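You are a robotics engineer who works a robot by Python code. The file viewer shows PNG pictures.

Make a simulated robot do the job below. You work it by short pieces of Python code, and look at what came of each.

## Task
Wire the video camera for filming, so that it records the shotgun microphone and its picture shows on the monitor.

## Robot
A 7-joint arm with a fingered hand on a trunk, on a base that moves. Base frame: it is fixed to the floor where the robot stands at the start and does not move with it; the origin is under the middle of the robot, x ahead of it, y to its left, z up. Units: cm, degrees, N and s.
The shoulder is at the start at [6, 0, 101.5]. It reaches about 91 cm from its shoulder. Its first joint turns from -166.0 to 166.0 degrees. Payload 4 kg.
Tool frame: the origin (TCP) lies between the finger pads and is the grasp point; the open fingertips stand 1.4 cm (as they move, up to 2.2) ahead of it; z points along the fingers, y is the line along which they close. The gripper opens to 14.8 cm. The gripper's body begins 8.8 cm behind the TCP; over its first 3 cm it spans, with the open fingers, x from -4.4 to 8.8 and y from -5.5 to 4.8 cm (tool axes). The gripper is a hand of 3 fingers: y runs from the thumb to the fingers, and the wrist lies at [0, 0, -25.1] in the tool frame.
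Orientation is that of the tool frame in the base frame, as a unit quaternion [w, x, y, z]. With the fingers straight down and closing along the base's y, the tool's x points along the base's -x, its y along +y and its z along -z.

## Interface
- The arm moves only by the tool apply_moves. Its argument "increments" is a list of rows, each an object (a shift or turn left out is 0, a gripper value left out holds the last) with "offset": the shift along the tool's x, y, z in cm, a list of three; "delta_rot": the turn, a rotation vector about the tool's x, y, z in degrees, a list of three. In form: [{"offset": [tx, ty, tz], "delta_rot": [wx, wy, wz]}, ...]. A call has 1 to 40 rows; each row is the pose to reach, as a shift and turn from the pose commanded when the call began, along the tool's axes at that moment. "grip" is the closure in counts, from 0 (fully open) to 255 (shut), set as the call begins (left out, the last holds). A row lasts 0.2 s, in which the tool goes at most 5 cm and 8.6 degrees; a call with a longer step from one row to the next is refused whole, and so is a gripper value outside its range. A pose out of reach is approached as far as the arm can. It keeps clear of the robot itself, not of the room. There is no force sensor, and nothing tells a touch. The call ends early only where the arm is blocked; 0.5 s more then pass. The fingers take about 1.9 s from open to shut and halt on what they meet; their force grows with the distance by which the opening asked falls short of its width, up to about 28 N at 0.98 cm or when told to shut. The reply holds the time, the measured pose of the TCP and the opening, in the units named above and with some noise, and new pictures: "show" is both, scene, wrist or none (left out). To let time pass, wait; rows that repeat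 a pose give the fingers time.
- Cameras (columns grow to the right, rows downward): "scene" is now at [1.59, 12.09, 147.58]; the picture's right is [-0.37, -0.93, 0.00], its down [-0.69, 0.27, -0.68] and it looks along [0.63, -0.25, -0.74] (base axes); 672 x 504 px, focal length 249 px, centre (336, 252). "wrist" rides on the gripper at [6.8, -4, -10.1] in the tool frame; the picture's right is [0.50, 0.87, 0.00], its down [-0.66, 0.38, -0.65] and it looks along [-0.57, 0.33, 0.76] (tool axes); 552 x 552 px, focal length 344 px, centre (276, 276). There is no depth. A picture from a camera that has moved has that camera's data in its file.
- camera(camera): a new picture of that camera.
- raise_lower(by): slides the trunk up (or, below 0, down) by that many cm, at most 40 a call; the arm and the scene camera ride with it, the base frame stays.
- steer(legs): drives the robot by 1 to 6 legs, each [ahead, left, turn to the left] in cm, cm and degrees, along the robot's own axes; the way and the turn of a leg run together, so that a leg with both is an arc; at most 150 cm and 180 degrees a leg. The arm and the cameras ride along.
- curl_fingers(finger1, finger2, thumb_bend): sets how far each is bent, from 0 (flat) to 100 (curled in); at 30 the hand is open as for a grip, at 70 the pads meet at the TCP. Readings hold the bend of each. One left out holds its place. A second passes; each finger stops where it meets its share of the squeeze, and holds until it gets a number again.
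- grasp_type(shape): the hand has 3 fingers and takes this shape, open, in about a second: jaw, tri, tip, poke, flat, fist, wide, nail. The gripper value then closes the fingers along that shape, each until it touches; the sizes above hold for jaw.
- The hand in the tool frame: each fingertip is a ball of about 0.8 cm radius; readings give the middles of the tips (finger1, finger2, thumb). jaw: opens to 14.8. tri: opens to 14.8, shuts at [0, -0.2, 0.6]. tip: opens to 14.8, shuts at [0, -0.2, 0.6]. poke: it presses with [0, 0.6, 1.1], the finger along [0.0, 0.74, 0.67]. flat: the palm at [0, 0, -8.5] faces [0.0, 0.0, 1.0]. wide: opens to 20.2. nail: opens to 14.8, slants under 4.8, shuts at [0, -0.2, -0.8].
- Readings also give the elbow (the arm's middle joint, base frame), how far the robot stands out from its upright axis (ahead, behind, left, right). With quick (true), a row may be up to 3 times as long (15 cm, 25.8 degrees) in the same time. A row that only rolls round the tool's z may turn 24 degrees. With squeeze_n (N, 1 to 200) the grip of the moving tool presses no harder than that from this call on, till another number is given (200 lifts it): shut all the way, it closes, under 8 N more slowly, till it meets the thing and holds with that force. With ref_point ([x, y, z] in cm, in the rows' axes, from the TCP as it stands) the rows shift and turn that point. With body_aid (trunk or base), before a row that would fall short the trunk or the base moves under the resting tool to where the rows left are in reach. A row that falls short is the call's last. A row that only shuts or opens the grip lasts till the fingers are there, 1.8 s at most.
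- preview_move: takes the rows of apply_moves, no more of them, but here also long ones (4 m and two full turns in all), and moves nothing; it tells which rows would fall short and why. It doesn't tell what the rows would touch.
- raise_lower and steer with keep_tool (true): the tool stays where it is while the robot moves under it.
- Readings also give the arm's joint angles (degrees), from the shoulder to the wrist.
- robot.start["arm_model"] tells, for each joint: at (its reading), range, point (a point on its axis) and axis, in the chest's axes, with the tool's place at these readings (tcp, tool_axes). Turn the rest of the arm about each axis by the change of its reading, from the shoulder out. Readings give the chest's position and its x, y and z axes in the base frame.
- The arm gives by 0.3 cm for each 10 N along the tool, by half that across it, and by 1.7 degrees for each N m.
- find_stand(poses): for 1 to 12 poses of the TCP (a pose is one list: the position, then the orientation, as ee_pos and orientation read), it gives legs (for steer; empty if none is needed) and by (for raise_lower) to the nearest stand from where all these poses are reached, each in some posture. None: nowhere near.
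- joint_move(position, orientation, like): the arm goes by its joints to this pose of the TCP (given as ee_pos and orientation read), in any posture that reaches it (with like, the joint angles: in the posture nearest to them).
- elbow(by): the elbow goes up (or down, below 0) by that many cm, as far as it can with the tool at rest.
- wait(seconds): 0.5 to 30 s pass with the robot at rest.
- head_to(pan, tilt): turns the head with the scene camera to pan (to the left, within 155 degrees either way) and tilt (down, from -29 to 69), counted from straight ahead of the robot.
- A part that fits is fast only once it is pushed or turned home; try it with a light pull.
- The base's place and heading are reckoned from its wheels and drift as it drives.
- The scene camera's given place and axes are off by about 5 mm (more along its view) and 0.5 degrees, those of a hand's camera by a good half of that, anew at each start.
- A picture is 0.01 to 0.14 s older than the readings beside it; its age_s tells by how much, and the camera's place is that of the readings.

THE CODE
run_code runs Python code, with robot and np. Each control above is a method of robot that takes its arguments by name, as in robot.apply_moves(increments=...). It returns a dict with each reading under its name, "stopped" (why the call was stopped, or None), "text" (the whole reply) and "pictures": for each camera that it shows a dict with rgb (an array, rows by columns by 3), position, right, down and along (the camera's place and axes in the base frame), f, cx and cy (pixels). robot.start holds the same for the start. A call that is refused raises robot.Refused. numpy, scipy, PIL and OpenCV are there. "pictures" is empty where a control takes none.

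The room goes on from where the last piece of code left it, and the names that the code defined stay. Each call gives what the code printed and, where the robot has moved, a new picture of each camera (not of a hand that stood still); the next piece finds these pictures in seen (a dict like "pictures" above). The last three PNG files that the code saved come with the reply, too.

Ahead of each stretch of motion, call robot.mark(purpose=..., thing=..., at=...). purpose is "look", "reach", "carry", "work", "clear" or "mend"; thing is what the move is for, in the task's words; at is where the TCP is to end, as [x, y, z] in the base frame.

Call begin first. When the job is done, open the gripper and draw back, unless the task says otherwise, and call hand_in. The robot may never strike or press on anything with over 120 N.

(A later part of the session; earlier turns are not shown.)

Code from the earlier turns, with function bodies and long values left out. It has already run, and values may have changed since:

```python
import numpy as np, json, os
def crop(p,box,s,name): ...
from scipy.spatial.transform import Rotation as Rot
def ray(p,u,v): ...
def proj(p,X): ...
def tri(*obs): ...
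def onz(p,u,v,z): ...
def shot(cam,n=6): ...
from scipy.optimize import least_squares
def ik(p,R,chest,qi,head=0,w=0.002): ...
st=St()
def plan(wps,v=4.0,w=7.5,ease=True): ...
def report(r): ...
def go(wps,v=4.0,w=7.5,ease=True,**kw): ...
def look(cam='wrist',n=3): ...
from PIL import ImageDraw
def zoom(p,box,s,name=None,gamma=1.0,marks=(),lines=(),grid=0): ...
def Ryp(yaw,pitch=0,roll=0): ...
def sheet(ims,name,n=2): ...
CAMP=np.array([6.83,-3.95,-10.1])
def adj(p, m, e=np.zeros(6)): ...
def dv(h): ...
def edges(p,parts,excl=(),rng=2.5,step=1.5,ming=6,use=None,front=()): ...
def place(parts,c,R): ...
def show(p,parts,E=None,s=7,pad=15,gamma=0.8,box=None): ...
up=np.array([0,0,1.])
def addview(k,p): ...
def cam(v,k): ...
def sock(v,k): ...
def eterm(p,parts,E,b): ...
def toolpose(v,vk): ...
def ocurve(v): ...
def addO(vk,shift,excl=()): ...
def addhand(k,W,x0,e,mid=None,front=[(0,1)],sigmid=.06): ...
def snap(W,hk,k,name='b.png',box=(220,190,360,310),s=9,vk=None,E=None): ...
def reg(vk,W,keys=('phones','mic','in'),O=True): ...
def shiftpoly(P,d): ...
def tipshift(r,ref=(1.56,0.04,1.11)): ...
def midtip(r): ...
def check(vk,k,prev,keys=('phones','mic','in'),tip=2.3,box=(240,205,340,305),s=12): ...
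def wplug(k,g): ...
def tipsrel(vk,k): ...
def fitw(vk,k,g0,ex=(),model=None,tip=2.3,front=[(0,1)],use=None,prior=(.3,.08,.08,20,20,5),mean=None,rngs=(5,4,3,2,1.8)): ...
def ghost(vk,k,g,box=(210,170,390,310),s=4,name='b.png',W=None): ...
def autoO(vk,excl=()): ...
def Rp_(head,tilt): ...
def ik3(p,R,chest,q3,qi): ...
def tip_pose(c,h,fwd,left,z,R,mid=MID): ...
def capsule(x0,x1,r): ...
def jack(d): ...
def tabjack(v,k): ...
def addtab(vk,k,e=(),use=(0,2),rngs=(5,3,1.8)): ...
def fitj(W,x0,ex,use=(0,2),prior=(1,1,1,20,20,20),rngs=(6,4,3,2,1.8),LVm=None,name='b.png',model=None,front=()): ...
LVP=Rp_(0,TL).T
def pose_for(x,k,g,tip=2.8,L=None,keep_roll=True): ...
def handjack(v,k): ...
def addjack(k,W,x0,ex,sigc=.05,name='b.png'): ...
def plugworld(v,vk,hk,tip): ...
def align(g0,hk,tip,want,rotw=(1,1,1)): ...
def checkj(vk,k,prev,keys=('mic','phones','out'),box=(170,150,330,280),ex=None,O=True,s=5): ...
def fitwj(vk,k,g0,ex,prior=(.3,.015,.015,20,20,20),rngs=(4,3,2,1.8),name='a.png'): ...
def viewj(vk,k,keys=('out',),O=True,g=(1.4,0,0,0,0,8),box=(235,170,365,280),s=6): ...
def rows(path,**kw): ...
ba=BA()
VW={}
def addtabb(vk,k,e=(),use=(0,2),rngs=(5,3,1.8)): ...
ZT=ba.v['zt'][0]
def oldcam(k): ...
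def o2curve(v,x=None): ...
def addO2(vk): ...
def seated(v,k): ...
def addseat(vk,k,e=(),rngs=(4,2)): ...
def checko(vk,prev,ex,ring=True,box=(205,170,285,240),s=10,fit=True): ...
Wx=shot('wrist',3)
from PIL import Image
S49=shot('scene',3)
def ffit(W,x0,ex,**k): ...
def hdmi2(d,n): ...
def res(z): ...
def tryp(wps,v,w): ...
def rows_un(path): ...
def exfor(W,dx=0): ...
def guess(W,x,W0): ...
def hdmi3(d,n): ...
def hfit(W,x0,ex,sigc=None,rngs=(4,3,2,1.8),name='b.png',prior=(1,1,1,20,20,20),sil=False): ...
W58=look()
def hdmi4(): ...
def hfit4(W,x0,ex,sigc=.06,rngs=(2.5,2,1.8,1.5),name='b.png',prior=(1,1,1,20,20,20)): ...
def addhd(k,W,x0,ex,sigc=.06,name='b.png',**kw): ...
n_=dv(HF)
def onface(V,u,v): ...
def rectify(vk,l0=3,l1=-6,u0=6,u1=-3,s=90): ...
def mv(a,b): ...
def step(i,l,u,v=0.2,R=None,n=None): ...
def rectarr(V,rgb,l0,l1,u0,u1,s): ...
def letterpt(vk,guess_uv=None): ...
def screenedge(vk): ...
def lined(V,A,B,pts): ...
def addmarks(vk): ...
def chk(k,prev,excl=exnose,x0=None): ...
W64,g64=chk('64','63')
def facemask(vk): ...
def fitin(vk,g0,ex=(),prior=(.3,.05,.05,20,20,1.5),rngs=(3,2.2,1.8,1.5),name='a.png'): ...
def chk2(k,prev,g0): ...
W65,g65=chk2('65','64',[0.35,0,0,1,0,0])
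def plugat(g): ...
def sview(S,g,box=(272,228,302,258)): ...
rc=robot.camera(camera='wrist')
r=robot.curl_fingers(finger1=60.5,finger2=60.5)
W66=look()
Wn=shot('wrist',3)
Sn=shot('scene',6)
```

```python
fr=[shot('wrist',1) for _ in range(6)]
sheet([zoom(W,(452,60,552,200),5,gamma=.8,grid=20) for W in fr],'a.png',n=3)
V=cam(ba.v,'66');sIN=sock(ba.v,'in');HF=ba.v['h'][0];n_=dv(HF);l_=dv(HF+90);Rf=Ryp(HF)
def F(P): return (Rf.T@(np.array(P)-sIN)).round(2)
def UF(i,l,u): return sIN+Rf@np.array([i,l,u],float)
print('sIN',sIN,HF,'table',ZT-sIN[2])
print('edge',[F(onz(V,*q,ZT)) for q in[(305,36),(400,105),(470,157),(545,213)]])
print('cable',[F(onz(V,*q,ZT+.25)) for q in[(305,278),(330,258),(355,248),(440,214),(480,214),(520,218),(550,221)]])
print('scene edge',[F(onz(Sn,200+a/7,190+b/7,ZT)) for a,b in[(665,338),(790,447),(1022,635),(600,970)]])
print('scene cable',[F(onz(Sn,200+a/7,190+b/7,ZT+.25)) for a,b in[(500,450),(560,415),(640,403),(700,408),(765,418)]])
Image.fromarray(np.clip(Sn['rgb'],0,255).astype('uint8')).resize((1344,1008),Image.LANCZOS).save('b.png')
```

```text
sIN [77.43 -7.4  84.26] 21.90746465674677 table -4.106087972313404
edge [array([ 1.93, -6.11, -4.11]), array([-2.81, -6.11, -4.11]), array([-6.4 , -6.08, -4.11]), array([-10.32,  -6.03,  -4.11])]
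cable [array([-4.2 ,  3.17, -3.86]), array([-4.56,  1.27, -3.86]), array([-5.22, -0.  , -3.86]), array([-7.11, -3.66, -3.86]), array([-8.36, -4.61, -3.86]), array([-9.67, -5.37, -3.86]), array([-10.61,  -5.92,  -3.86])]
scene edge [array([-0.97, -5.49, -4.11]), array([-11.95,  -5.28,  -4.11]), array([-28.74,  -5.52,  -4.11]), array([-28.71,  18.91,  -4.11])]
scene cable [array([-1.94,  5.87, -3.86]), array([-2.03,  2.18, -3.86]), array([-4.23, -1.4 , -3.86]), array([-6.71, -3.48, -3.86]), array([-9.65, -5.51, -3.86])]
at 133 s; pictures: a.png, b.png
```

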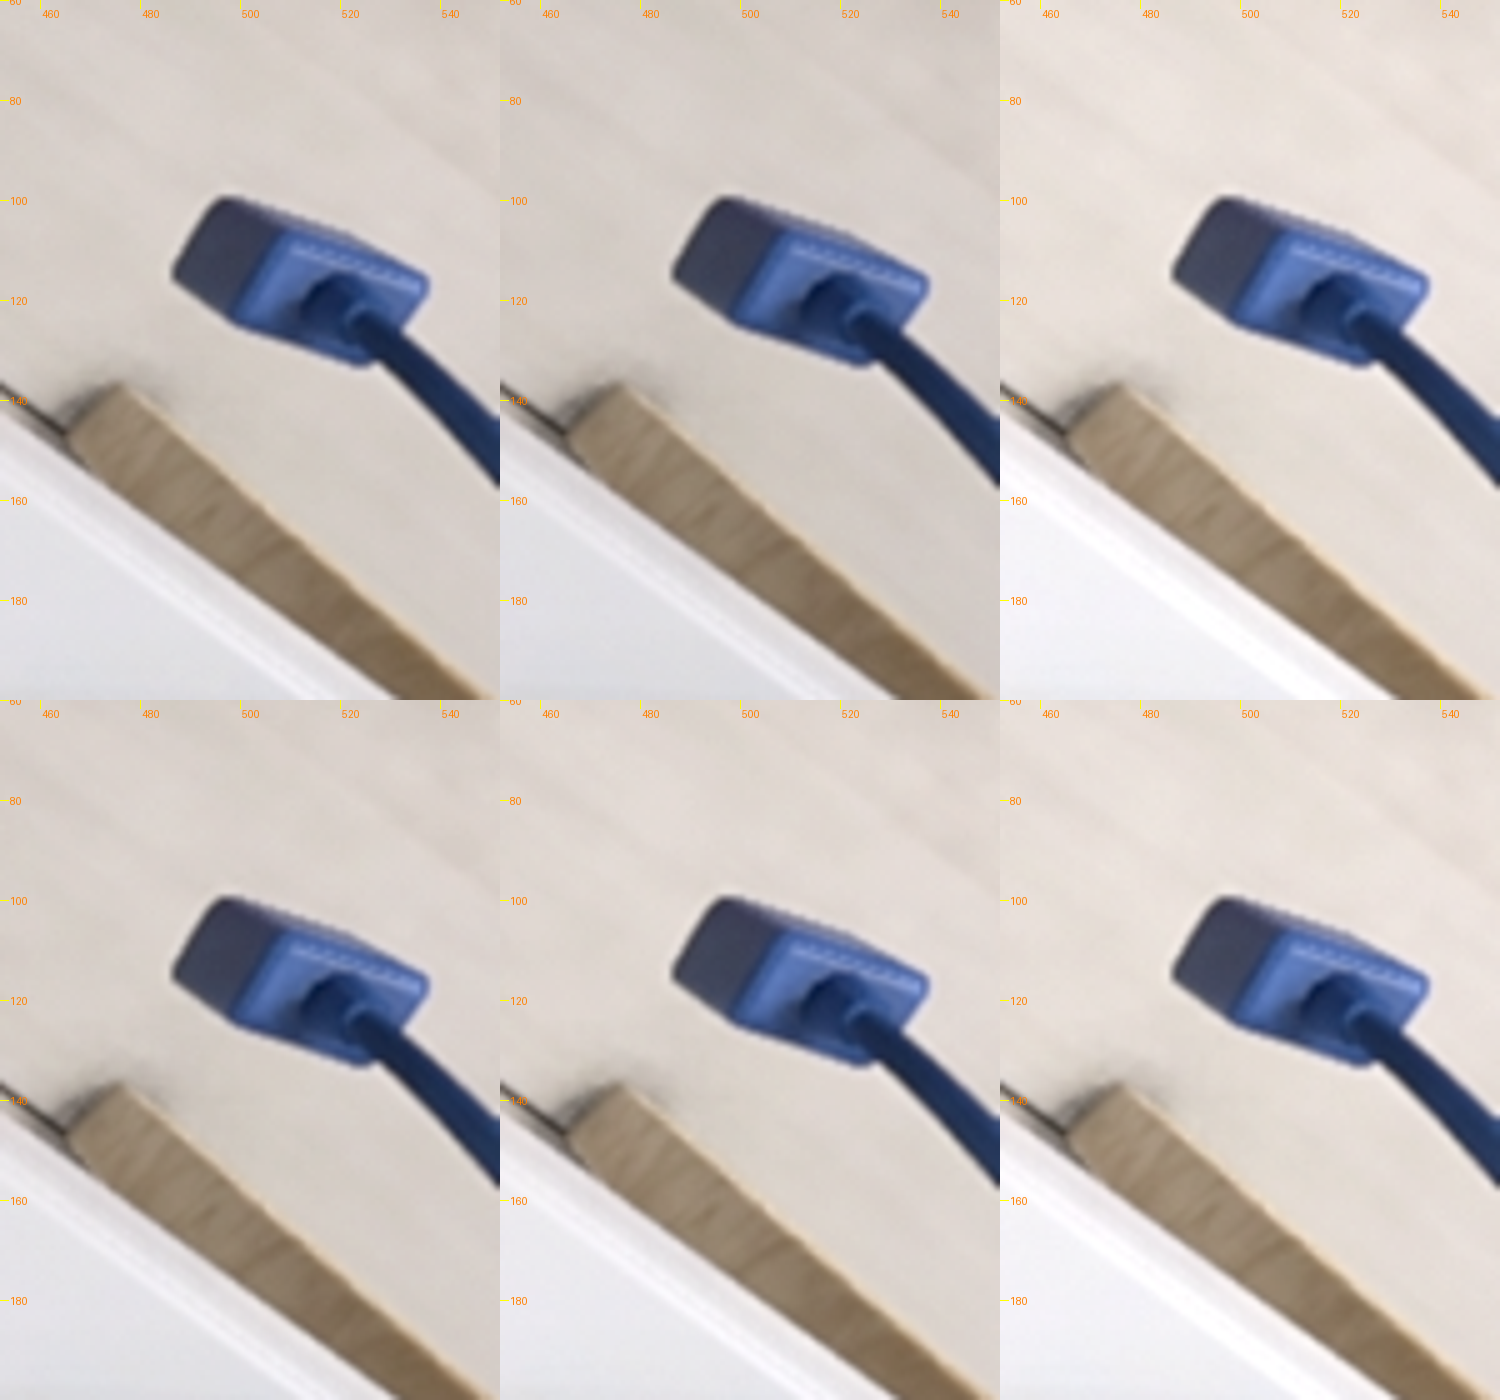

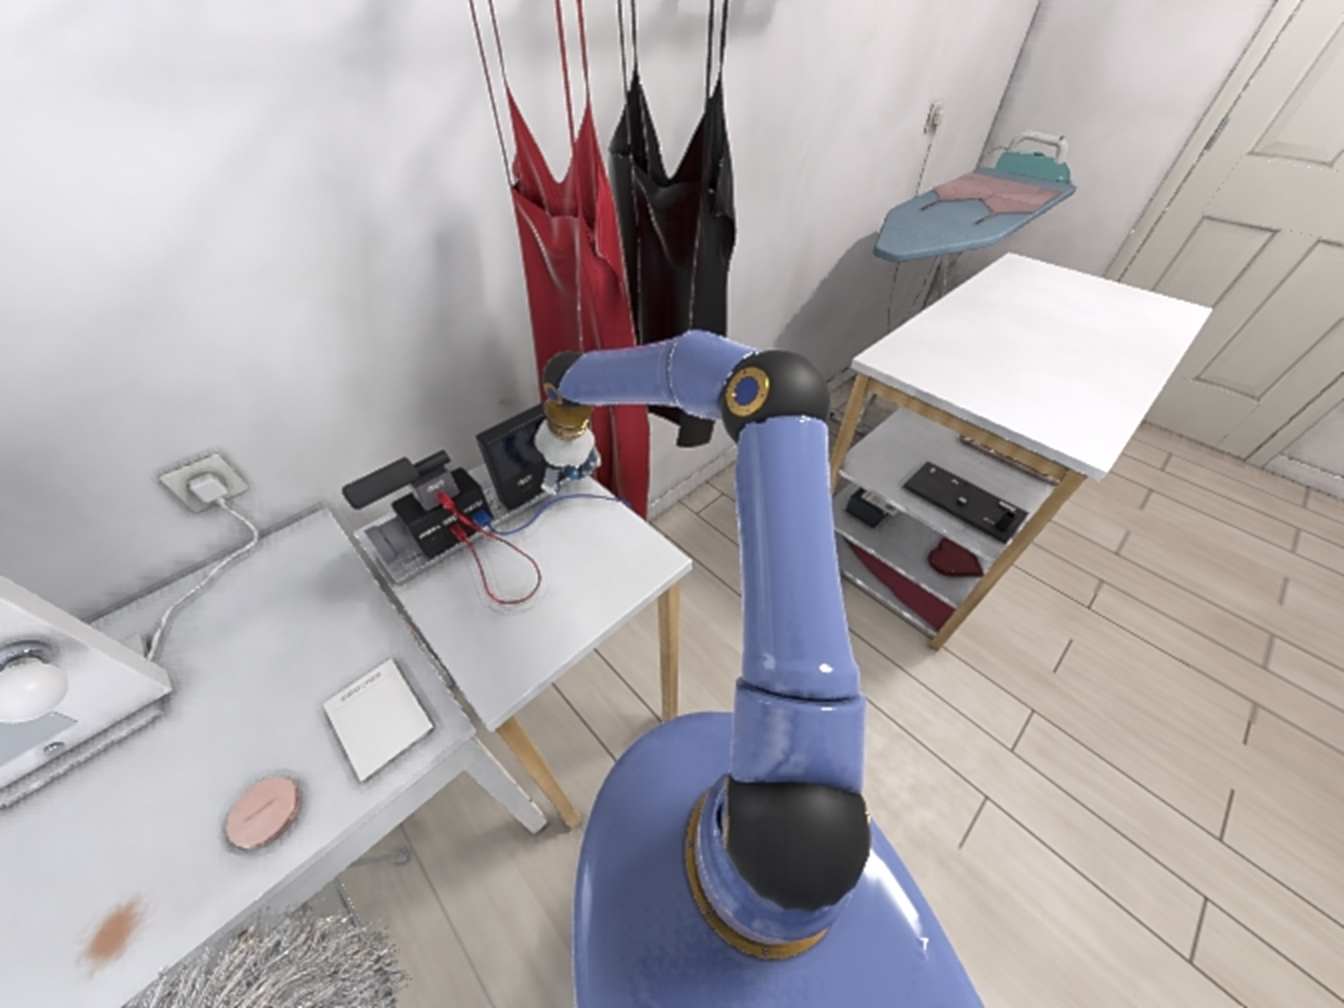

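```python
W67=look(n=5);addview('67',W67);addmarks('67');ba.solve(3);V=cam(ba.v,'67')
def hangfit(V,c0,R0,ex,rngs=(5,3,2,1.6),use=(0,),name='a.png',prior=(5,5,5,60,60,60),M=None,front=[(0,1),(0,2),(0,3)]):
    M=hdmi4() if M is None else M;x=np.zeros(6);mk=lambda x:place(M,c0+x[:3],Rot.from_rotvec(x[3:],degrees=True).as_matrix()@R0)
    for rng in rngs:
        E=edges(V,mk(x),ex,rng=rng,ming=4,use=use,front=front,step=1.0)
        s=least_squares(lambda x:np.r_[eterm(V,mk(x),E,ba.v['eb'][0]),x/prior],x,max_nfev=30);x=s.x
    c=c0+x[:3];R=Rot.from_rotvec(x[3:],degrees=True).as_matrix()@R0
    print('centre F',F(c),'axis',(Rf.T@R[:,0]).round(2),'wide',(Rf.T@R[:,1]).round(2),'+-',np.sqrt(np.diag(np.linalg.inv(s.jac.T@s.jac))),'cost',round(s.cost,1))
    show(V,mk(x),E,s=10,gamma=.8).save(name);return c,R
obj=np.array([[-1.35,.98,.53],[-1.35,-.98,.53],[-1.35,-.98,-.53],[-1.35,.98,-.53],[1.33,.98,.53],[1.33,.98,-.53],[-2.37,0,0]])
img=np.array([[508,106.5],[537,116.5],[525.5,132.5],[499,124.5],[496.5,99.5],[486.5,114.5],[523.5,123.5]])
best=None
for sg in(1,-1):
    o=obj*[1,1,sg]
    for yaw in range(0,360,45):
        def f(x): return (proj(V,o@Rot.from_rotvec(x[3:]).as_matrix().T+x[:3])-img).ravel()
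        s=least_squares(f,np.r_[UF(-12,-9,-13),Rot.from_matrix(Ryp(yaw,-80)).as_rotvec()])
        if best is None or s.cost<best[0]: best=(s.cost,sg,s.x)
print(best[:2],F(best[2][:3]))
exc=[[(520,118),(530,122),(552,145),(552,162),(520,130)]]
cH,RH=hangfit(V,best[2][:3],Rot.from_rotvec(best[2][3:]).as_matrix(),exc)
print(cH,RH)
```

```text
(np.float64(1.4691558285249668), 1) [ -9.91  -8.74 -17.81]
centre F [ -9.57  -8.64 -16.32] axis [ 0.2  -0.03 -0.98] wide [0.95 0.26 0.19] +- [0.05 0.04 0.23 0.49 1.11 0.43] cost 1.4
[ 71.78 -18.99  67.94] [[ 0.2   0.78  0.59]
 [ 0.05  0.59 -0.81]
 [-0.98  0.19  0.08]]
at 133 s; pictures: a.png
```

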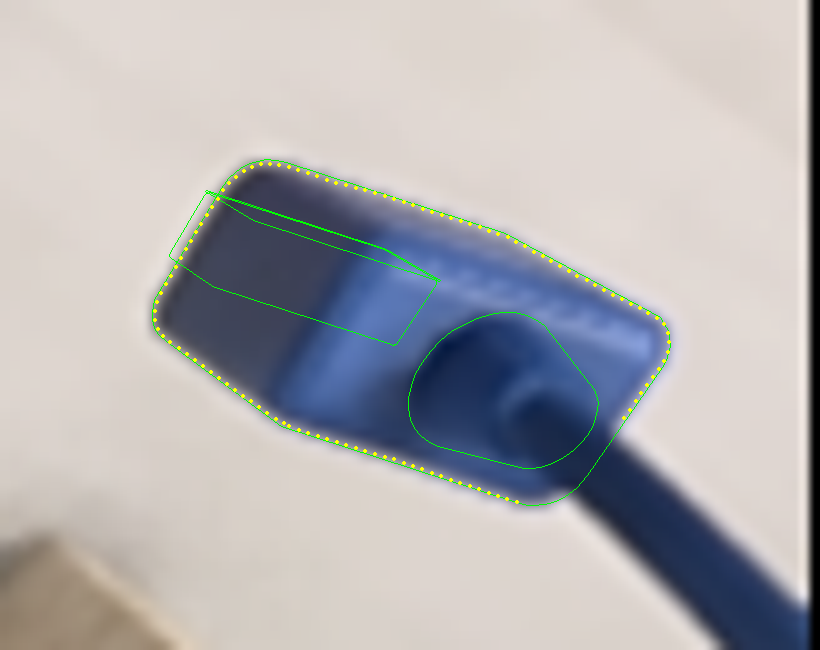

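```python
S0=robot.start['pictures']['scene'];print(S0['position'],Sn['position'],S49['position'])
sheet([zoom(S0,(240,0,480,330),3.2,grid=20),zoom(S49,(200,0,440,330),3.2,grid=20)],'a.png')
sheet([zoom(W58,(0,252,300,552),2.6,gamma=.7,grid=20),zoom(Wx,(0,252,300,552),2.6,gamma=.7,grid=20)],'b.png')
zoom(W67,(0,0,552,552),2,'c.png',gamma=.8,grid=40)
print('leg foot',onz(Sn,335,359,0),onz(V,470,140,0),onz(V,349,53,0),F(onz(V,470,140,0)),F(onz(V,349,53,0)))
print('wall foot',[F(onz(Sn,*q,0)) for q in[(328,260),(368,232),(410,203)]])
print('shelf legs',onz(Sn,402,279,0),onz(Sn,468,324,0))
```

```text
[  1.59  12.09 147.58] [  8.63  -2.11 147.63] [  8.64  -2.12 147.6 ]
leg foot [ 56.79 -20.63   0.  ] [ 57.09 -20.29   0.  ] [89.6  -7.01  0.  ] [-23.68  -4.37 -84.26] [ 11.44  -4.18 -84.26]
wall foot [array([ 34.26, -52.27, -84.26]), array([ 34.01, -98.9 , -84.26]), array([  33.29, -159.93,  -84.26])]
shelf legs [ 91.65 -86.96   0.  ] [  45.75 -107.04    0.  ]
at 133 s; pictures: a.png, b.png, c.png
```

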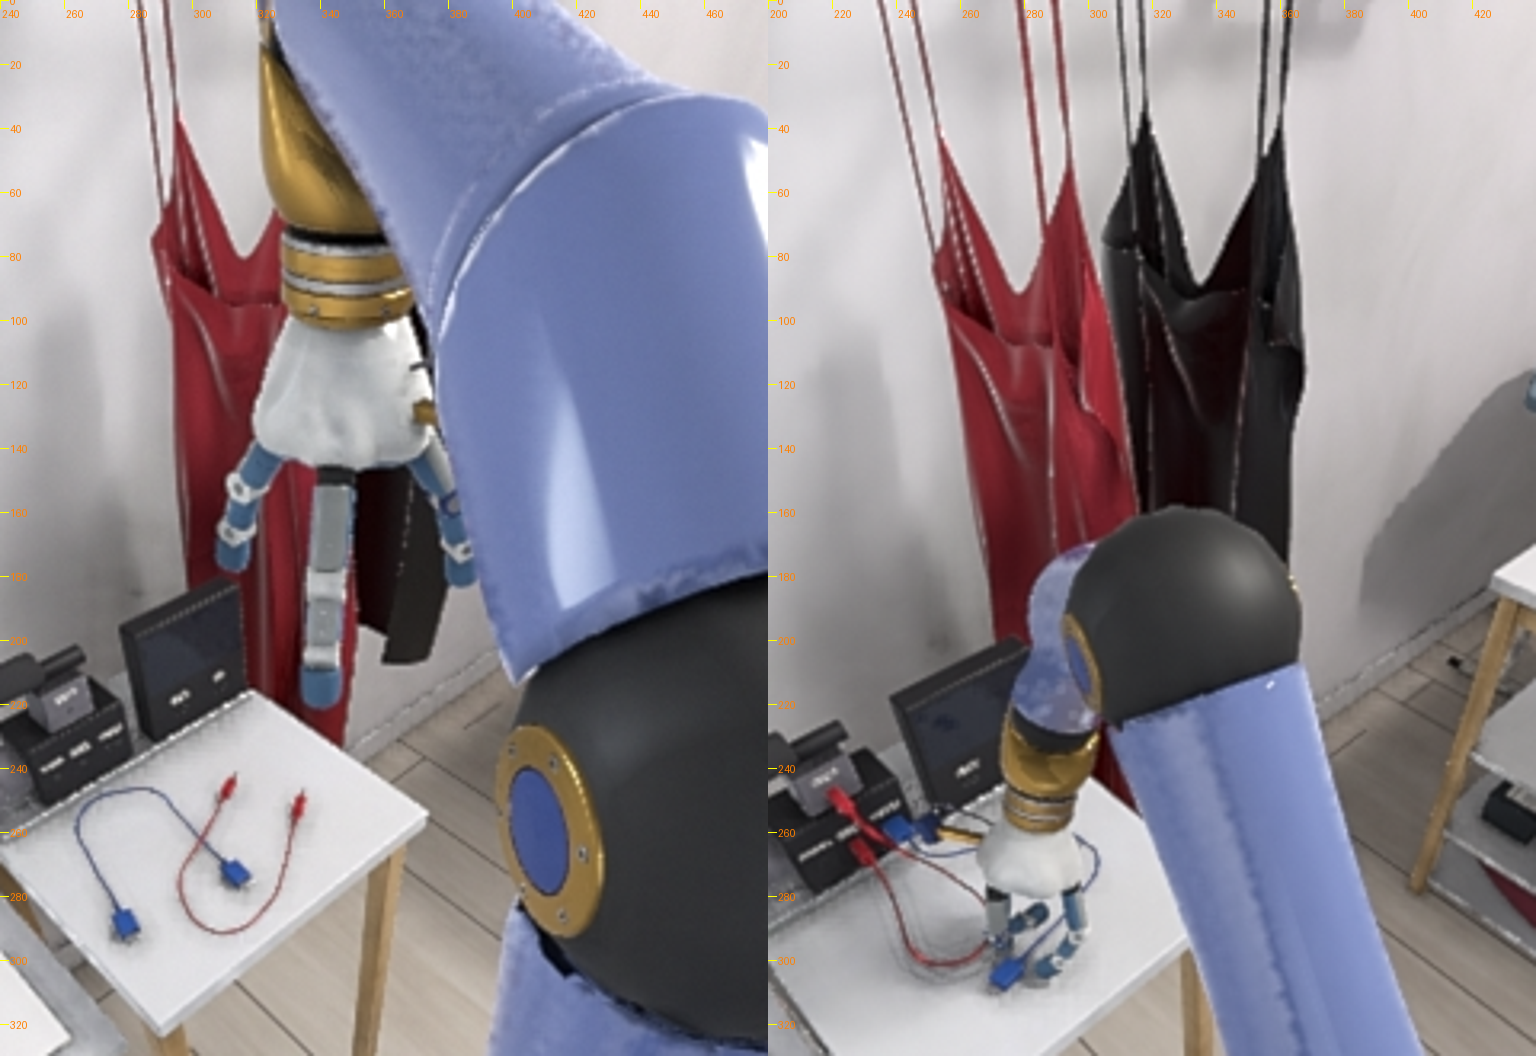

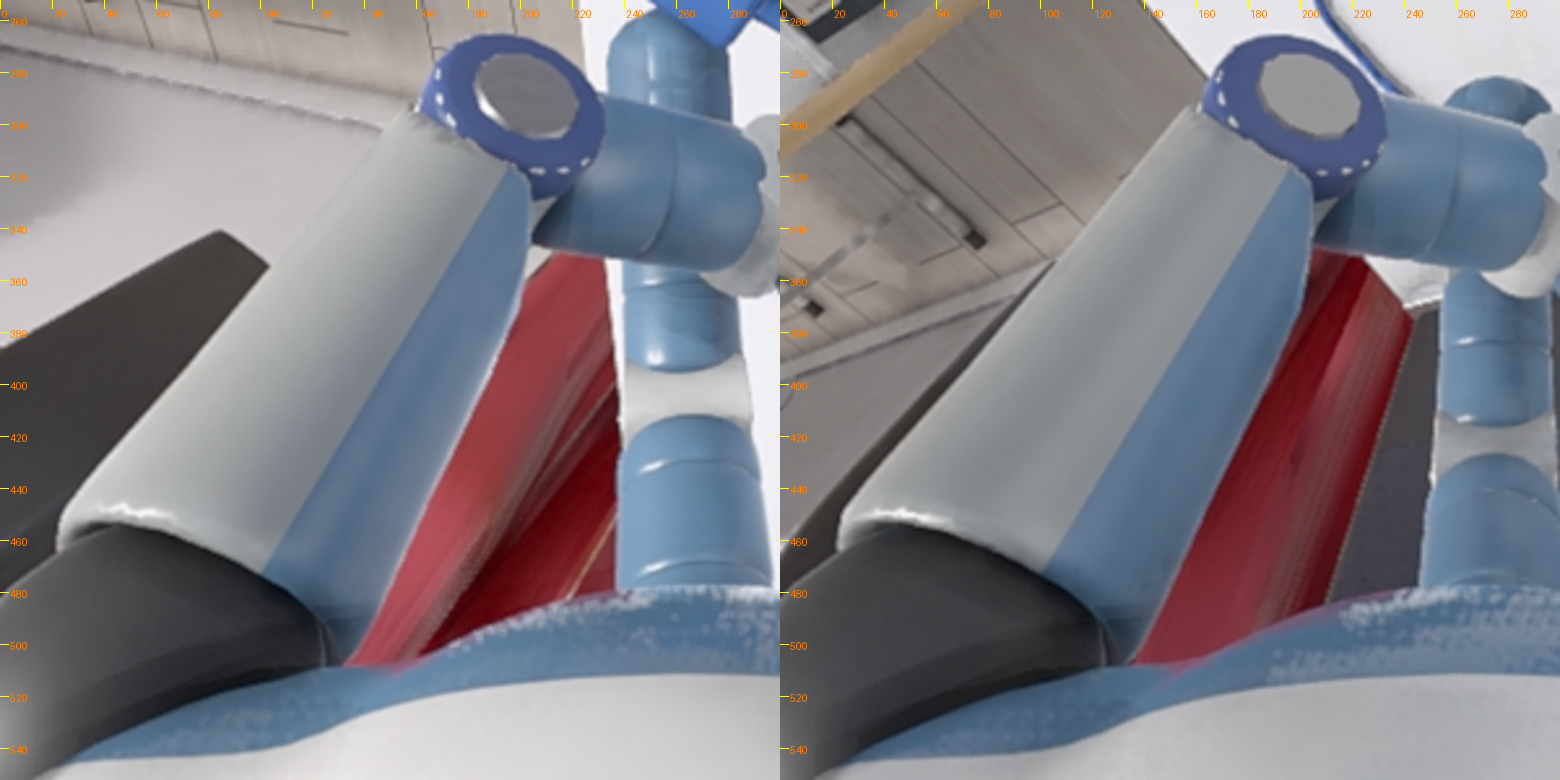

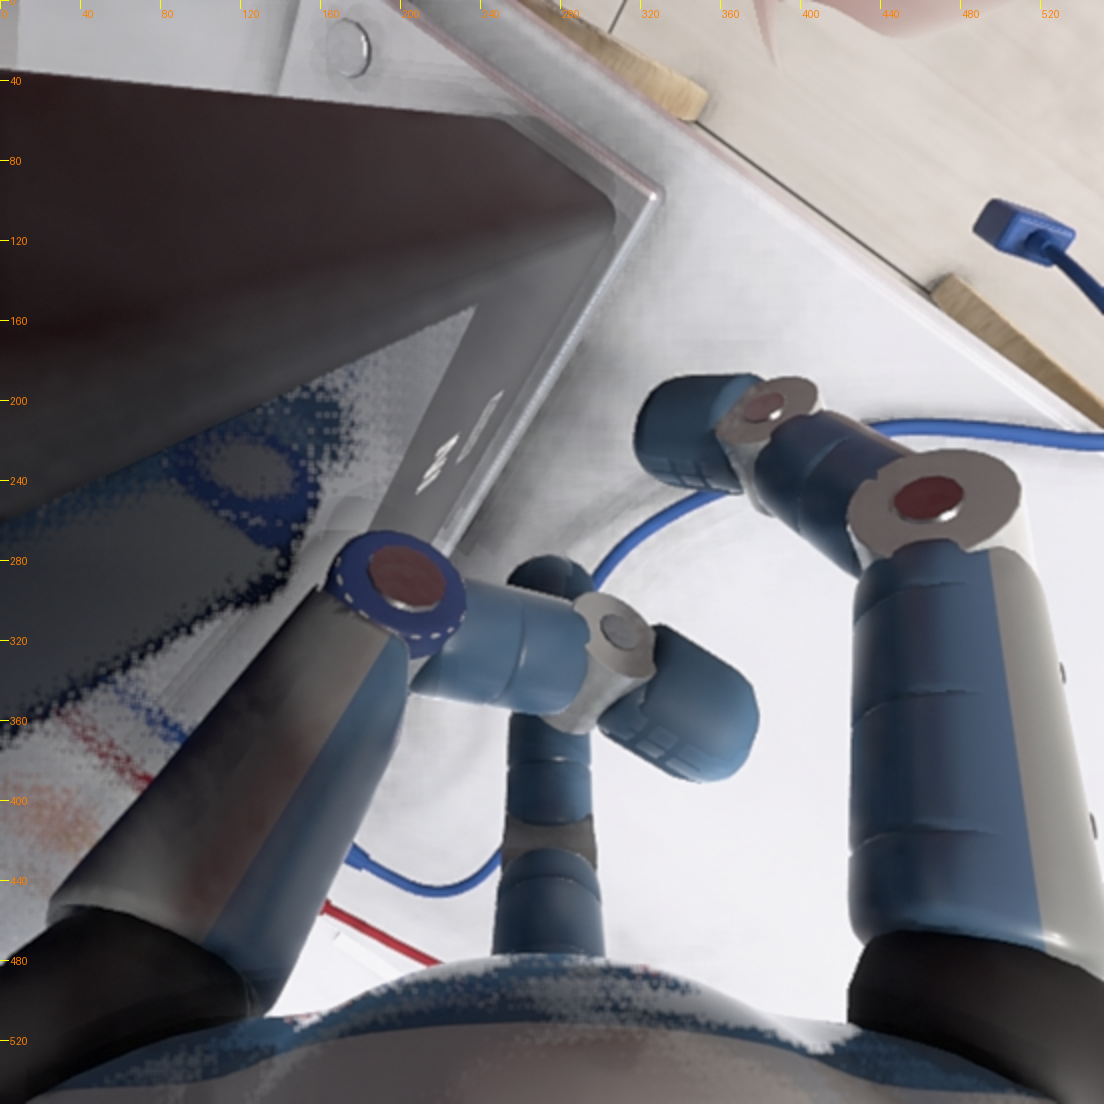

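```python
for a,b,S in(((317,80),(278,92),S49),((287,76),(251,82),S49),((373,206),(354,222),Sn),((315,95),(278,107),S49)):
    X,e=tri((S0,*a),(S,*b));print(F(X),e)
# grasp: plug frame with its 'up' towards the right side
Xp=RH[:,0];Zp=RH[:,2]*np.sign(RH[:,2]@-l_);Yp=np.cross(Zp,Xp);RP=np.c_[Xp,Yp,Zp]
RG=RP@LVP.T
def tcp_hang(c,RP,back=1.39+0.45,out=0.0):   # TCP so that the closing tips pass 'back' behind the plug's centre
    return c+RP@np.array([-back+0.48,0,0.78+out])
pG=tcp_hang(cH,RP);pH=tcp_hang(cH,RP,out=5)
print('TCP',pG,F(pG),'tool z',Rf.T@RG[:,2],'wrist',pG-25.1*RG[:,2],F(pG-25.1*RG[:,2]))
pI,RI=UF(-3.3,0,0.8),Rp_(HF,25)
for bx,by,bh,dz in[(7,-14,0,0),(15,-35,0,0),(20,-40,0,0),(20,-48,0,0),(22,-45,0,-5),(22,-45,0,-10),(25,-55,0,-5)]:
    ch2=np.array([bx,by,101.5+dz]);print('base',bx,by,dz)
    for q3 in(0,25,50):
        q,e=ik3(pG,RG,ch2,q3,np.array([10,55,0,60,-70,90,-90.]));q2,e2=ik3(pI,RI,ch2,q3,np.array([-10,40,40,90,-38,32,-150.]))
        print('   grasp',q.round(0),round(e,1),'  insert',q2.round(0),round(e2,1))
```

```text
[  8.92 -13.85  41.74] [0.09, 0.09]
[ 31.3  -17.83  39.18] [0.42, 0.42]
[ -1.59 -38.42 -14.72] [0.26, 0.26]
[ 11.11 -14.46  37.12] [0.01, 0.01]
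TCP [ 71.97 -19.68  69.34] [ -9.65  -9.36 -14.92] tool z [-0.14  0.86 -0.49] wrist [ 83.23 -38.52  81.52] [ -6.23 -31.03  -2.74]
base 7 -14 0
   grasp [  20.   98.    0.   13.   39.  108. -150.] 8.5   insert [  -2.   39.    0.   90.   18.   29. -214.] 0.0
   grasp [  23.   98.   25.   13.   15.  107. -148.] 8.5   insert [  16.   42.   25.   90.  -16.   28. -189.] 0.0
   grasp [  25.  100.   50.   13.  -10.  107. -145.] 8.5   insert [  31.   50.   50.   90.  -49.   36. -167.] 0.0
base 15 -35 0
   grasp [   3.   92.    0.   32.   47.   98. -149.] 0.0   insert [ -27.   36.    0.   97.   -6.   23. -170.] 0.0
   grasp [  10.   94.   25.   32.   22.   93. -143.] 0.0   insert [  -9.   38.   25.   97.  -39.   28. -145.] 0.0
   grasp [  16.   98.   50.   32.   -3.   92. -135.] 0.0   insert [   7.   46.   50.   97.  -65.   39. -128.] 0.0
base 20 -40 0
   grasp [  -2.   80.    0.   61.   50.   84. -158.] 0.0   insert [ -35.   33.    0.  101.  -15.   22. -154.] 0.0
   grasp [  11.   82.   25.   61.   25.   76. -148.] 0.0   insert [ -17.   36.   25.  101.  -45.   28. -131.] 0.0
   grasp [  22.   91.   50.   61.   -2.   73. -133.] 0.0   insert [   0.   44.   50.  101.  -68.   40. -117.] 0.0
base 20 -48 0
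   grasp [  -9.   81.    0.   58.   55.   81. -154.] 0.0   insert [ -43.   40.    0.   88.  -18.   30. -146.] 0.0
   grasp [   3.   84.   25.   58.   30.   73. -144.] 0.0   insert [ -26.   43.   25.   88.  -45.   36. -127.] 0.0
   grasp [  13.   91.   50.   58.    1.   69. -130.] 0.0   insert [ -11.   51.   50.   88.  -68.   48. -115.] 0.0
base 22 -45 -5
   grasp [  -7.   70.    0.   72.   54.   81. -158.] 0.0   insert [ -42.   31.    0.   95.  -16.   32. -149.] 0.0
   grasp [   8.   73.   25.   72.   31.   71. -147.] 0.0   insert [ -23.   33.   25.   95.  -38.   36. -132.] 0.0
   grasp [  21.   82.   50.   72.    3.   66. -130.] 0.0   insert [  -7.   41.   50.   95.  -59.   46. -120.] 0.0
base 22 -45 -10
   grasp [  -7.   63.    0.   76.   54.   82. -155.] 0.0   insert [ -42.   27.    0.   91.  -13.   39. -152.] 0.0
   grasp [   8.   66.   25.   76.   33.   72. -145.] 0.0   insert [ -23.   29.   25.   91.  -32.   42. -139.] 0.0
   grasp [  21.   76.   50.   76.    7.   67. -128.] 0.0   insert [  -7.   36.   50.   91.  -51.   50. -127.] 0.0
base 25 -55 -5
   grasp [ -18.   69.    0.   75.   62.   74. -156.] 0.0   insert [ -52.   39.    0.   80.  -19.   40. -138.] 0.0
   grasp [  -2.   72.   25.   75.   39.   62. -145.] 0.0   insert [ -36.   41.   25.   80.  -42.   46. -124.] 0.0
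   grasp [  11.   82.   50.   75.    8.   56. -127.] 0.0   insert [ -22.   49.   50.   80.  -63.   56. -114.] 0.0
at 133 s; pictures: none, as the robot has not moved
```

```python
V58=adj(W58,ba.v['m']);Vx=adj(Wx,ba.v['m'])
X,e=tri((V58,85,341),(Sn,354,222));print('black hem',F(X),e)
X,e=tri((V58,85,341),(S0,373,206),(Sn,354,222));print('black hem',F(X),e)
import matplotlib;matplotlib.use('Agg');import matplotlib.pyplot as plt
fig,ax=plt.subplots(figsize=(11,9))
def rr(Vv,u,v,c,lab):
    o,d=ray(Vv,u,v);a=F(o);b=F(o+d*200);ax.plot([-a[1],-b[1]],[a[0],b[0]],c,lw=1);m=F(o+d*70);ax.text(-m[1],m[0],lab,fontsize=7)
rr(Sn,324,235,'r-','Sn red right');rr(Sn,268,170,'r--','Sn red left');rr(S0,349,215,'r-','S0 red right');rr(S0,298,170,'r--','S0 red left')
rr(V58,212,351,'m-','58 red right');rr(V58,160,460,'m-','58 red right');rr(Vx,205,350,'y-','x red right');rr(Vx,140,505,'y-','x red right')
rr(Sn,363,160,'k-','Sn black right');rr(S0,378,190,'k-','S0 black r');rr(V58,40,365,'b-','58 black r');rr(V58,5,383,'b-','58 black r');rr(Vx,60,400,'c-','x black r');rr(Vx,20,445,'c-','x black r')
rr(Sn,322,150,'k--','Sn black left')
for q in[(420,5),(448,17),(480,8),(386,30)]:
    print('faint red',F(onz(V,*q,0)),F(onz(V,*q,40)))
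ax.plot([6.1,6.1,-40,-40,6.1],[14,-28.7,-28.7,14,14],'g');ax.plot([-50,100],[34,34],'g');ax.plot([9.4,31],[-9.6,-6.2],'ko-')
ax.set_xlim(-40,90);ax.set_ylim(-75,45);ax.set_aspect('equal');ax.grid();fig.savefig('a.png',dpi=100)
```

```text
black hem [ -3.13 -37.7  -13.86] [0.54, 0.54]
black hem [ -2.24 -38.3  -14.41] [0.89, 0.68, 0.25]
Traceback (most recent call last):
  File "code133", line 4, in <module>
    import matplotlib;matplotlib.use('Agg');import matplotlib.pyplot as plt
    ^^^^^^^^^^^^^^^^^
ModuleNotFoundError: No module named 'matplotlib'
at 133 s; pictures: none, as the robot has not moved
```

```python
sc=10;im=Image.new('RGB',(1300,1200),'white');dr=ImageDraw.Draw(im)
T=lambda i,l:((-l+40)*sc,(45-i)*sc)
for i in range(-70,50,10): dr.line([T(i,40),T(i,-90)],fill=(225,225,225));dr.text(T(i,39),str(i),fill='black')
for l in range(-90,41,10): dr.line([T(-75,l),T(45,l)],fill=(225,225,225));dr.text(T(44,l),str(l),fill='black')
def rr(Vv,u,v,c,lab,t=70):
    o,d=ray(Vv,u,v);a=F(o);b=F(o+d*250);dr.line([T(*a[:2]),T(*b[:2])],fill=c);m=F(o+d*t);dr.text(T(*m[:2]),lab+' %d'%m[2],fill=c)
rr(Sn,324,235,'red','Sn red R',90);rr(Sn,319,185,'red','Sn red R',80);rr(Sn,268,170,'orange','Sn red L');rr(S0,349,215,'red','S0 red R',95);rr(S0,298,170,'orange','S0 red L')
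rr(V58,212,351,'magenta','58 red R',40);rr(V58,160,460,'magenta','58 red R',45);rr(Vx,205,350,'brown','x red R',35);rr(Vx,140,505,'brown','x red R',42)
rr(Sn,363,160,'black','Sn black R');rr(S0,378,190,'black','S0 black R',100);rr(V58,40,365,'blue','58 black R',50);rr(V58,5,383,'blue','58 black R',55);rr(Vx,60,400,'teal','x black R',50);rr(Vx,20,445,'teal','x black R',55)
rr(Sn,322,150,'gray','Sn black L')
for q in[(420,5),(448,17),(480,8),(386,30)]: print('faint red',F(onz(V,*q,0)),F(onz(V,*q,40)))
dr.line([T(14,-6.1),T(-28.7,-6.1),T(-28.7,40)],fill='green',width=3);dr.line([T(34,40),T(34,-90)],fill='green',width=3);dr.line([T(-9.6,-9.4),T(-6.2,-31)],fill='black',width=5)
im.save('a.png')
crop(Sn,(240,0,400,270),5,'b.png')
```

```text
faint red [  3.64 -18.48 -84.26] [  1.19 -13.73 -44.26]
faint red [ -2.66 -19.59 -84.26] [ -2.5  -14.38 -44.26]
faint red [ -6.93 -23.6  -84.26] [ -5.   -16.73 -44.26]
faint red [  6.94 -11.71 -84.26] [  3.12  -9.76 -44.26]
at 133 s; pictures: a.png, b.png
```

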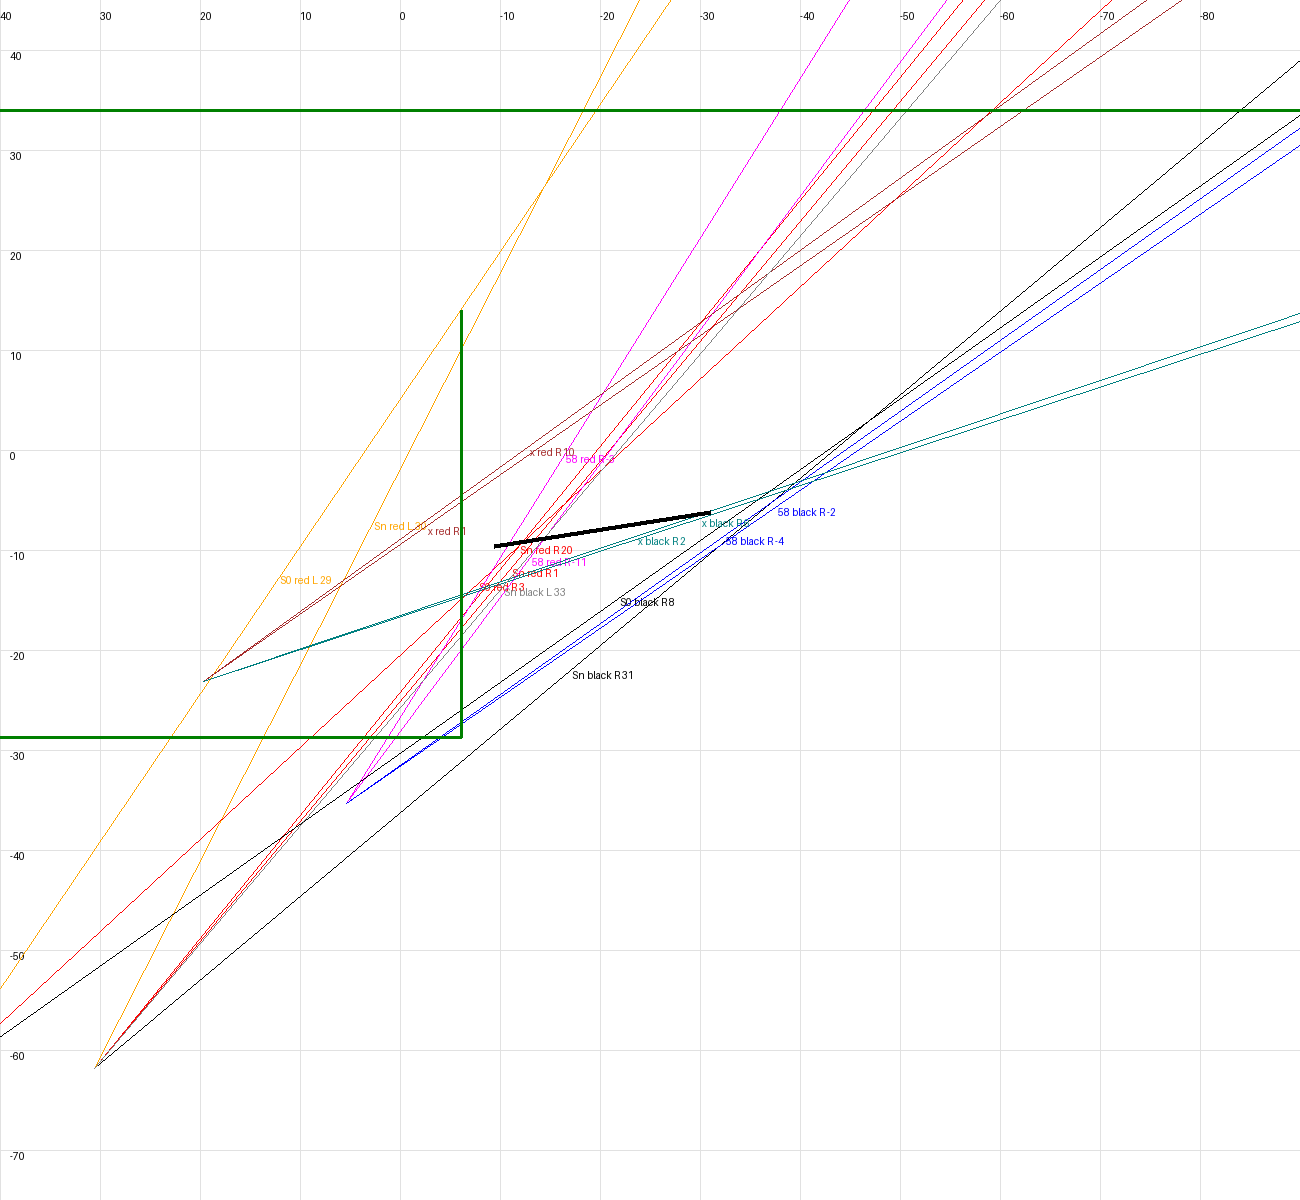

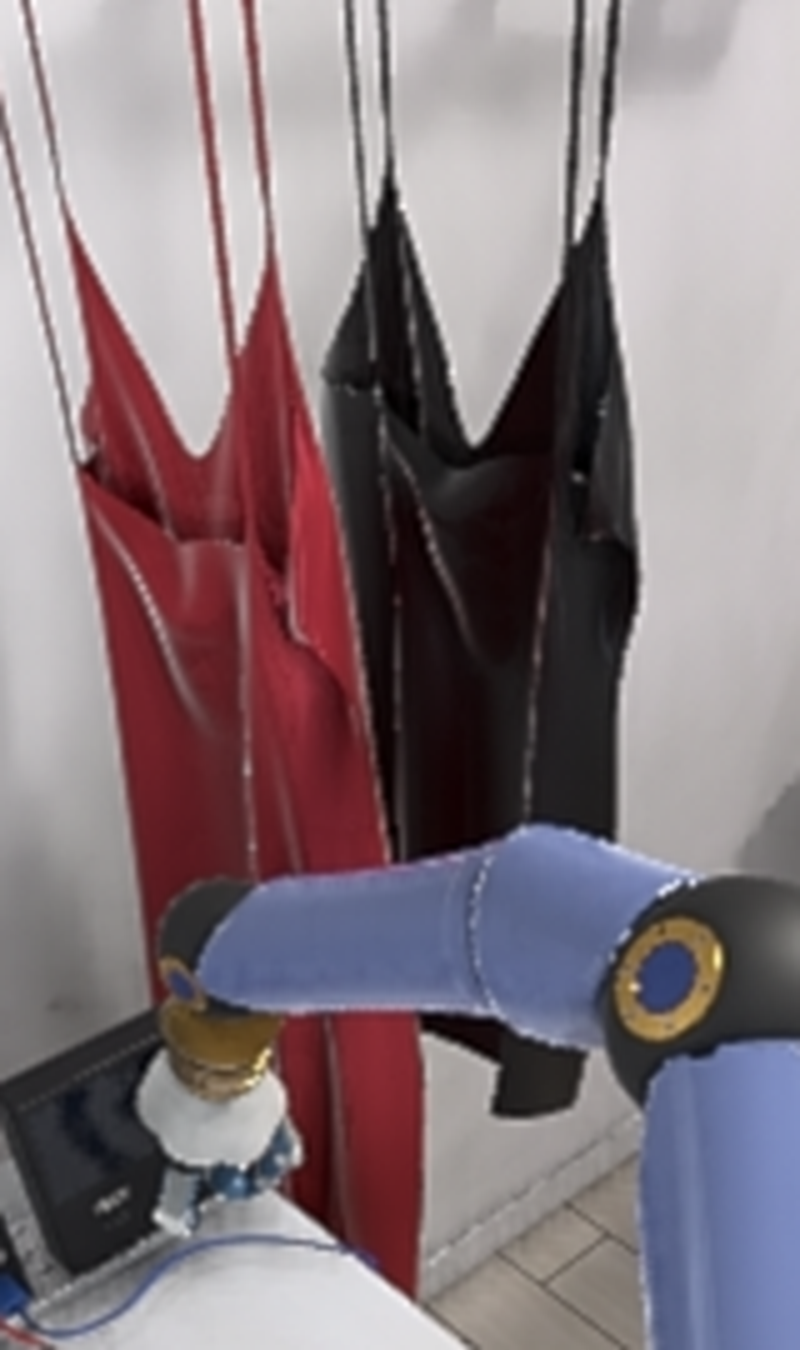

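```python
def grasp_hang(c,RP,phi,out=0.0,back=1.39+0.45):
    Rr=RP@Rot.from_euler('x',phi,degrees=True).as_matrix()   # hand rolled to the plug's right
    return tcp_hang(c,Rr,back,out),Rr@LVP.T
for phi in(0,12,20):
    p,R=grasp_hang(cH,RP,phi)
    print(phi,'tcp',F(p),'wrist',F(p-25.1*R[:,2]),'f2 knuckle',F(p+R@[-5.6,3.2,-4.4]),'body',F(p+R@[-4.4,3,-9.5]),F(p+R@[-4.4,0,-13]),'cam',F(p+R@CAMP))
PHI=12
pG,RG=grasp_hang(cH,RP,PHI);pH,_=grasp_hang(cH,RP,PHI,out=3.0)
base2=np.array([16.,-42]);ch2=np.r_[base2,101.5];db=np.r_[base2-[7.03,-13.91],0]
pB=UF(-14,0.5,5.5);RB=Rp_(HF-8,22)
sv=(st.p,st.R);st.p,st.R=pB+db,RB
print('after steer',F(st.p))
qi,e=ik3(pB,RB,np.array([7,-14.2,101.5]),48,np.array(st.r['joint angles']));print(qi.round(0),e)
wg=[(pH-7*n_-1.0*l_+1*up,RG),(pH,RG)]
for p,R in plan(wg,6,20):
    q,e=ik(p,R,ch2,qi);qi=q;print(F(p),'wrist',F(p-25.1*R[:,2]),q.round(0),round(e,2))
st.p,st.R=sv
RI=Ryp(HF,0,PHI)@LVP.T
for q3 in(20,35,50):
    q2,e2=ik3(UF(-3.3,-.2,.8),RI,ch2,q3,np.array([-10,40,40,90,-38,32,-150.]));print('insert',q2.round(0),'cam',F(UF(-3.3,-.2,.8)+RI@CAMP))
```

```text
0 tcp [ -9.65  -9.36 -14.92] wrist [ -6.23 -31.03  -2.74] f2 knuckle [ -4.66 -10.34  -9.  ] body [ -5.04 -15.13  -6.92] [ -3.71 -19.46  -7.79] cam [-13.63 -21.54 -14.67]
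12 tcp [ -9.81  -9.38 -14.96] wrist [-11.   -31.78  -3.69] f2 knuckle [ -5.18 -11.6   -9.07] body [ -6.55 -16.3   -7.2 ] [ -6.12 -20.77  -8.24] cam [-16.18 -20.5  -15.23]
20 tcp [ -9.92  -9.38 -14.98] wrist [-14.21 -31.71  -4.36] f2 knuckle [ -5.67 -12.37  -9.15] body [ -7.68 -16.89  -7.41] [ -7.85 -21.35  -8.58] cam [-17.74 -19.52 -15.58]
after steer [-16.16 -28.91   5.5 ]
[  39.   28.   48.  110.  -32.   31. -167.] 4.624191142344029e-13
[-16.2  -27.55   3.81] wrist [-23.58 -28.15  27.79] [  37.   33.   48.  107.  -29.   37. -165.] 0.0
[-16.3  -24.83   0.42] wrist [-20.23 -29.83  24.69] [  34.   42.   47.   99.  -21.   46. -159.] 0.0
[-16.39 -22.1   -2.97] wrist [-17.74 -31.93  20.08] [  32.   51.   46.   92.  -14.   53. -154.] 0.0
[-16.48 -19.38  -6.36] wrist [-16.38 -33.94  14.08] [  32.   61.   45.   86.   -7.   58. -148.] 0.0
[-16.57 -16.66  -9.75] wrist [-16.28 -35.39   6.95] [  32.   71.   45.   82.   -0.   60. -143.] 0.0
[-16.67 -13.94 -13.14] wrist [-17.47 -35.84  -0.91] [  33.   82.   45.   78.    7.   62. -139.] 0.0
[-12.39 -12.76 -14.45] wrist [-13.57 -35.17  -3.19] [  26.   88.   45.   65.    9.   67. -136.] 0.0
[ -9.69 -12.38 -14.84] wrist [-10.87 -34.78  -3.58] [  22.   91.   45.   55.    9.   71. -134.] 0.0
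insert [ -15.   40.   20.   92.  -11.   23. -162.] cam [-3.99 -9.13  9.97]
insert [  -5.   44.   35.   92.  -34.   27. -145.] cam [-3.99 -9.13  9.97]
insert [   4.   50.   50.   92.  -54.   33. -132.] cam [-3.99 -9.13  9.97]
at 133 s; pictures: none, as the robot has not moved
```

```python
robot.mark(purpose='mend',thing='video cable plug that hangs over the table edge: take it by its boot',at=[float(x) for x in pG])
r=go([(st.p-2.5*n_+0.5*up,st.R),(pB,RB)],v=3.0,w=6)
r=robot.steer(legs=[[9,-28,0]])
print(r['text'])
x_,y_,h_=r['robot x, y, heading']
Rd=Ryp(h_-0.1);st.p=Rd@(st.p-[7.03,-13.91,0])+[x_,y_,0];st.R=Rd@st.R
report(r)
S68=shot('scene',5);W68=look()
Image.fromarray(np.clip(S68['rgb'],0,255).astype('uint8')).resize((1344,1008),Image.LANCZOS).save('a.png')
```

```text
t 134.2 stopped None ee [64.24, -12.14, 89.91] err [-0.02  0.02  0.15] rot err [ 0.18  0.03 -0.39]
  q [45.0, 32.3, 57.2, 110.3, -42.2, 34.4, -159.1] bend [60.0, 60.0, 100.0] tips [[2.24, 1.26, 0.5], [-2.29, 1.31, 0.62], [0.05, 2.78, -3.89]] chest [7.01, -14.21, 101.52]
time: 136.6
ee_pos: [73.52, -40.13, 89.91]
orientation: [-0.151, 0.773, -0.605, 0.117]
gripper_width: 3.67
shape: fingers
bend: [60.0, 60.0, 100.0]
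fingertips: [[2.24, 1.26, 0.5], [-2.29, 1.31, 0.62], [-0.01, 2.84, -3.83]]
joint angles: [44.9, 32.4, 57.2, 110.2, -42.1, 34.6, -159.2]
elbow: [38.64, -54.38, 128.8]
trunk travel left (down, up): [-45.0, 14.0]
robot x, y, heading: [16.28, -42.74, 0.2]
stands out: [60.5, 32.9, 31.3, 28.4]
chest position: [16.29, -42.5, 101.61]
chest axes: [[1.0, 0.0059, -0.0001], [-0.0059, 1.0, -0.0001], [0.0001, 0.0001, 1.0]]
head pan, tilt: [-21.7, 47.5]
t 136.6 stopped None ee [73.52, -40.13, 89.91] err [0.01 0.76 0.15] rot err [ 0.11  0.   -0.09]
  q [44.9, 32.4, 57.2, 110.2, -42.1, 34.6, -159.2] bend [60.0, 60.0, 100.0] tips [[2.24, 1.26, 0.5], [-2.29, 1.31, 0.62], [-0.01, 2.84, -3.83]] chest [16.29, -42.5, 101.61]
at 137 s; pictures: scene, wrist, a.png
```

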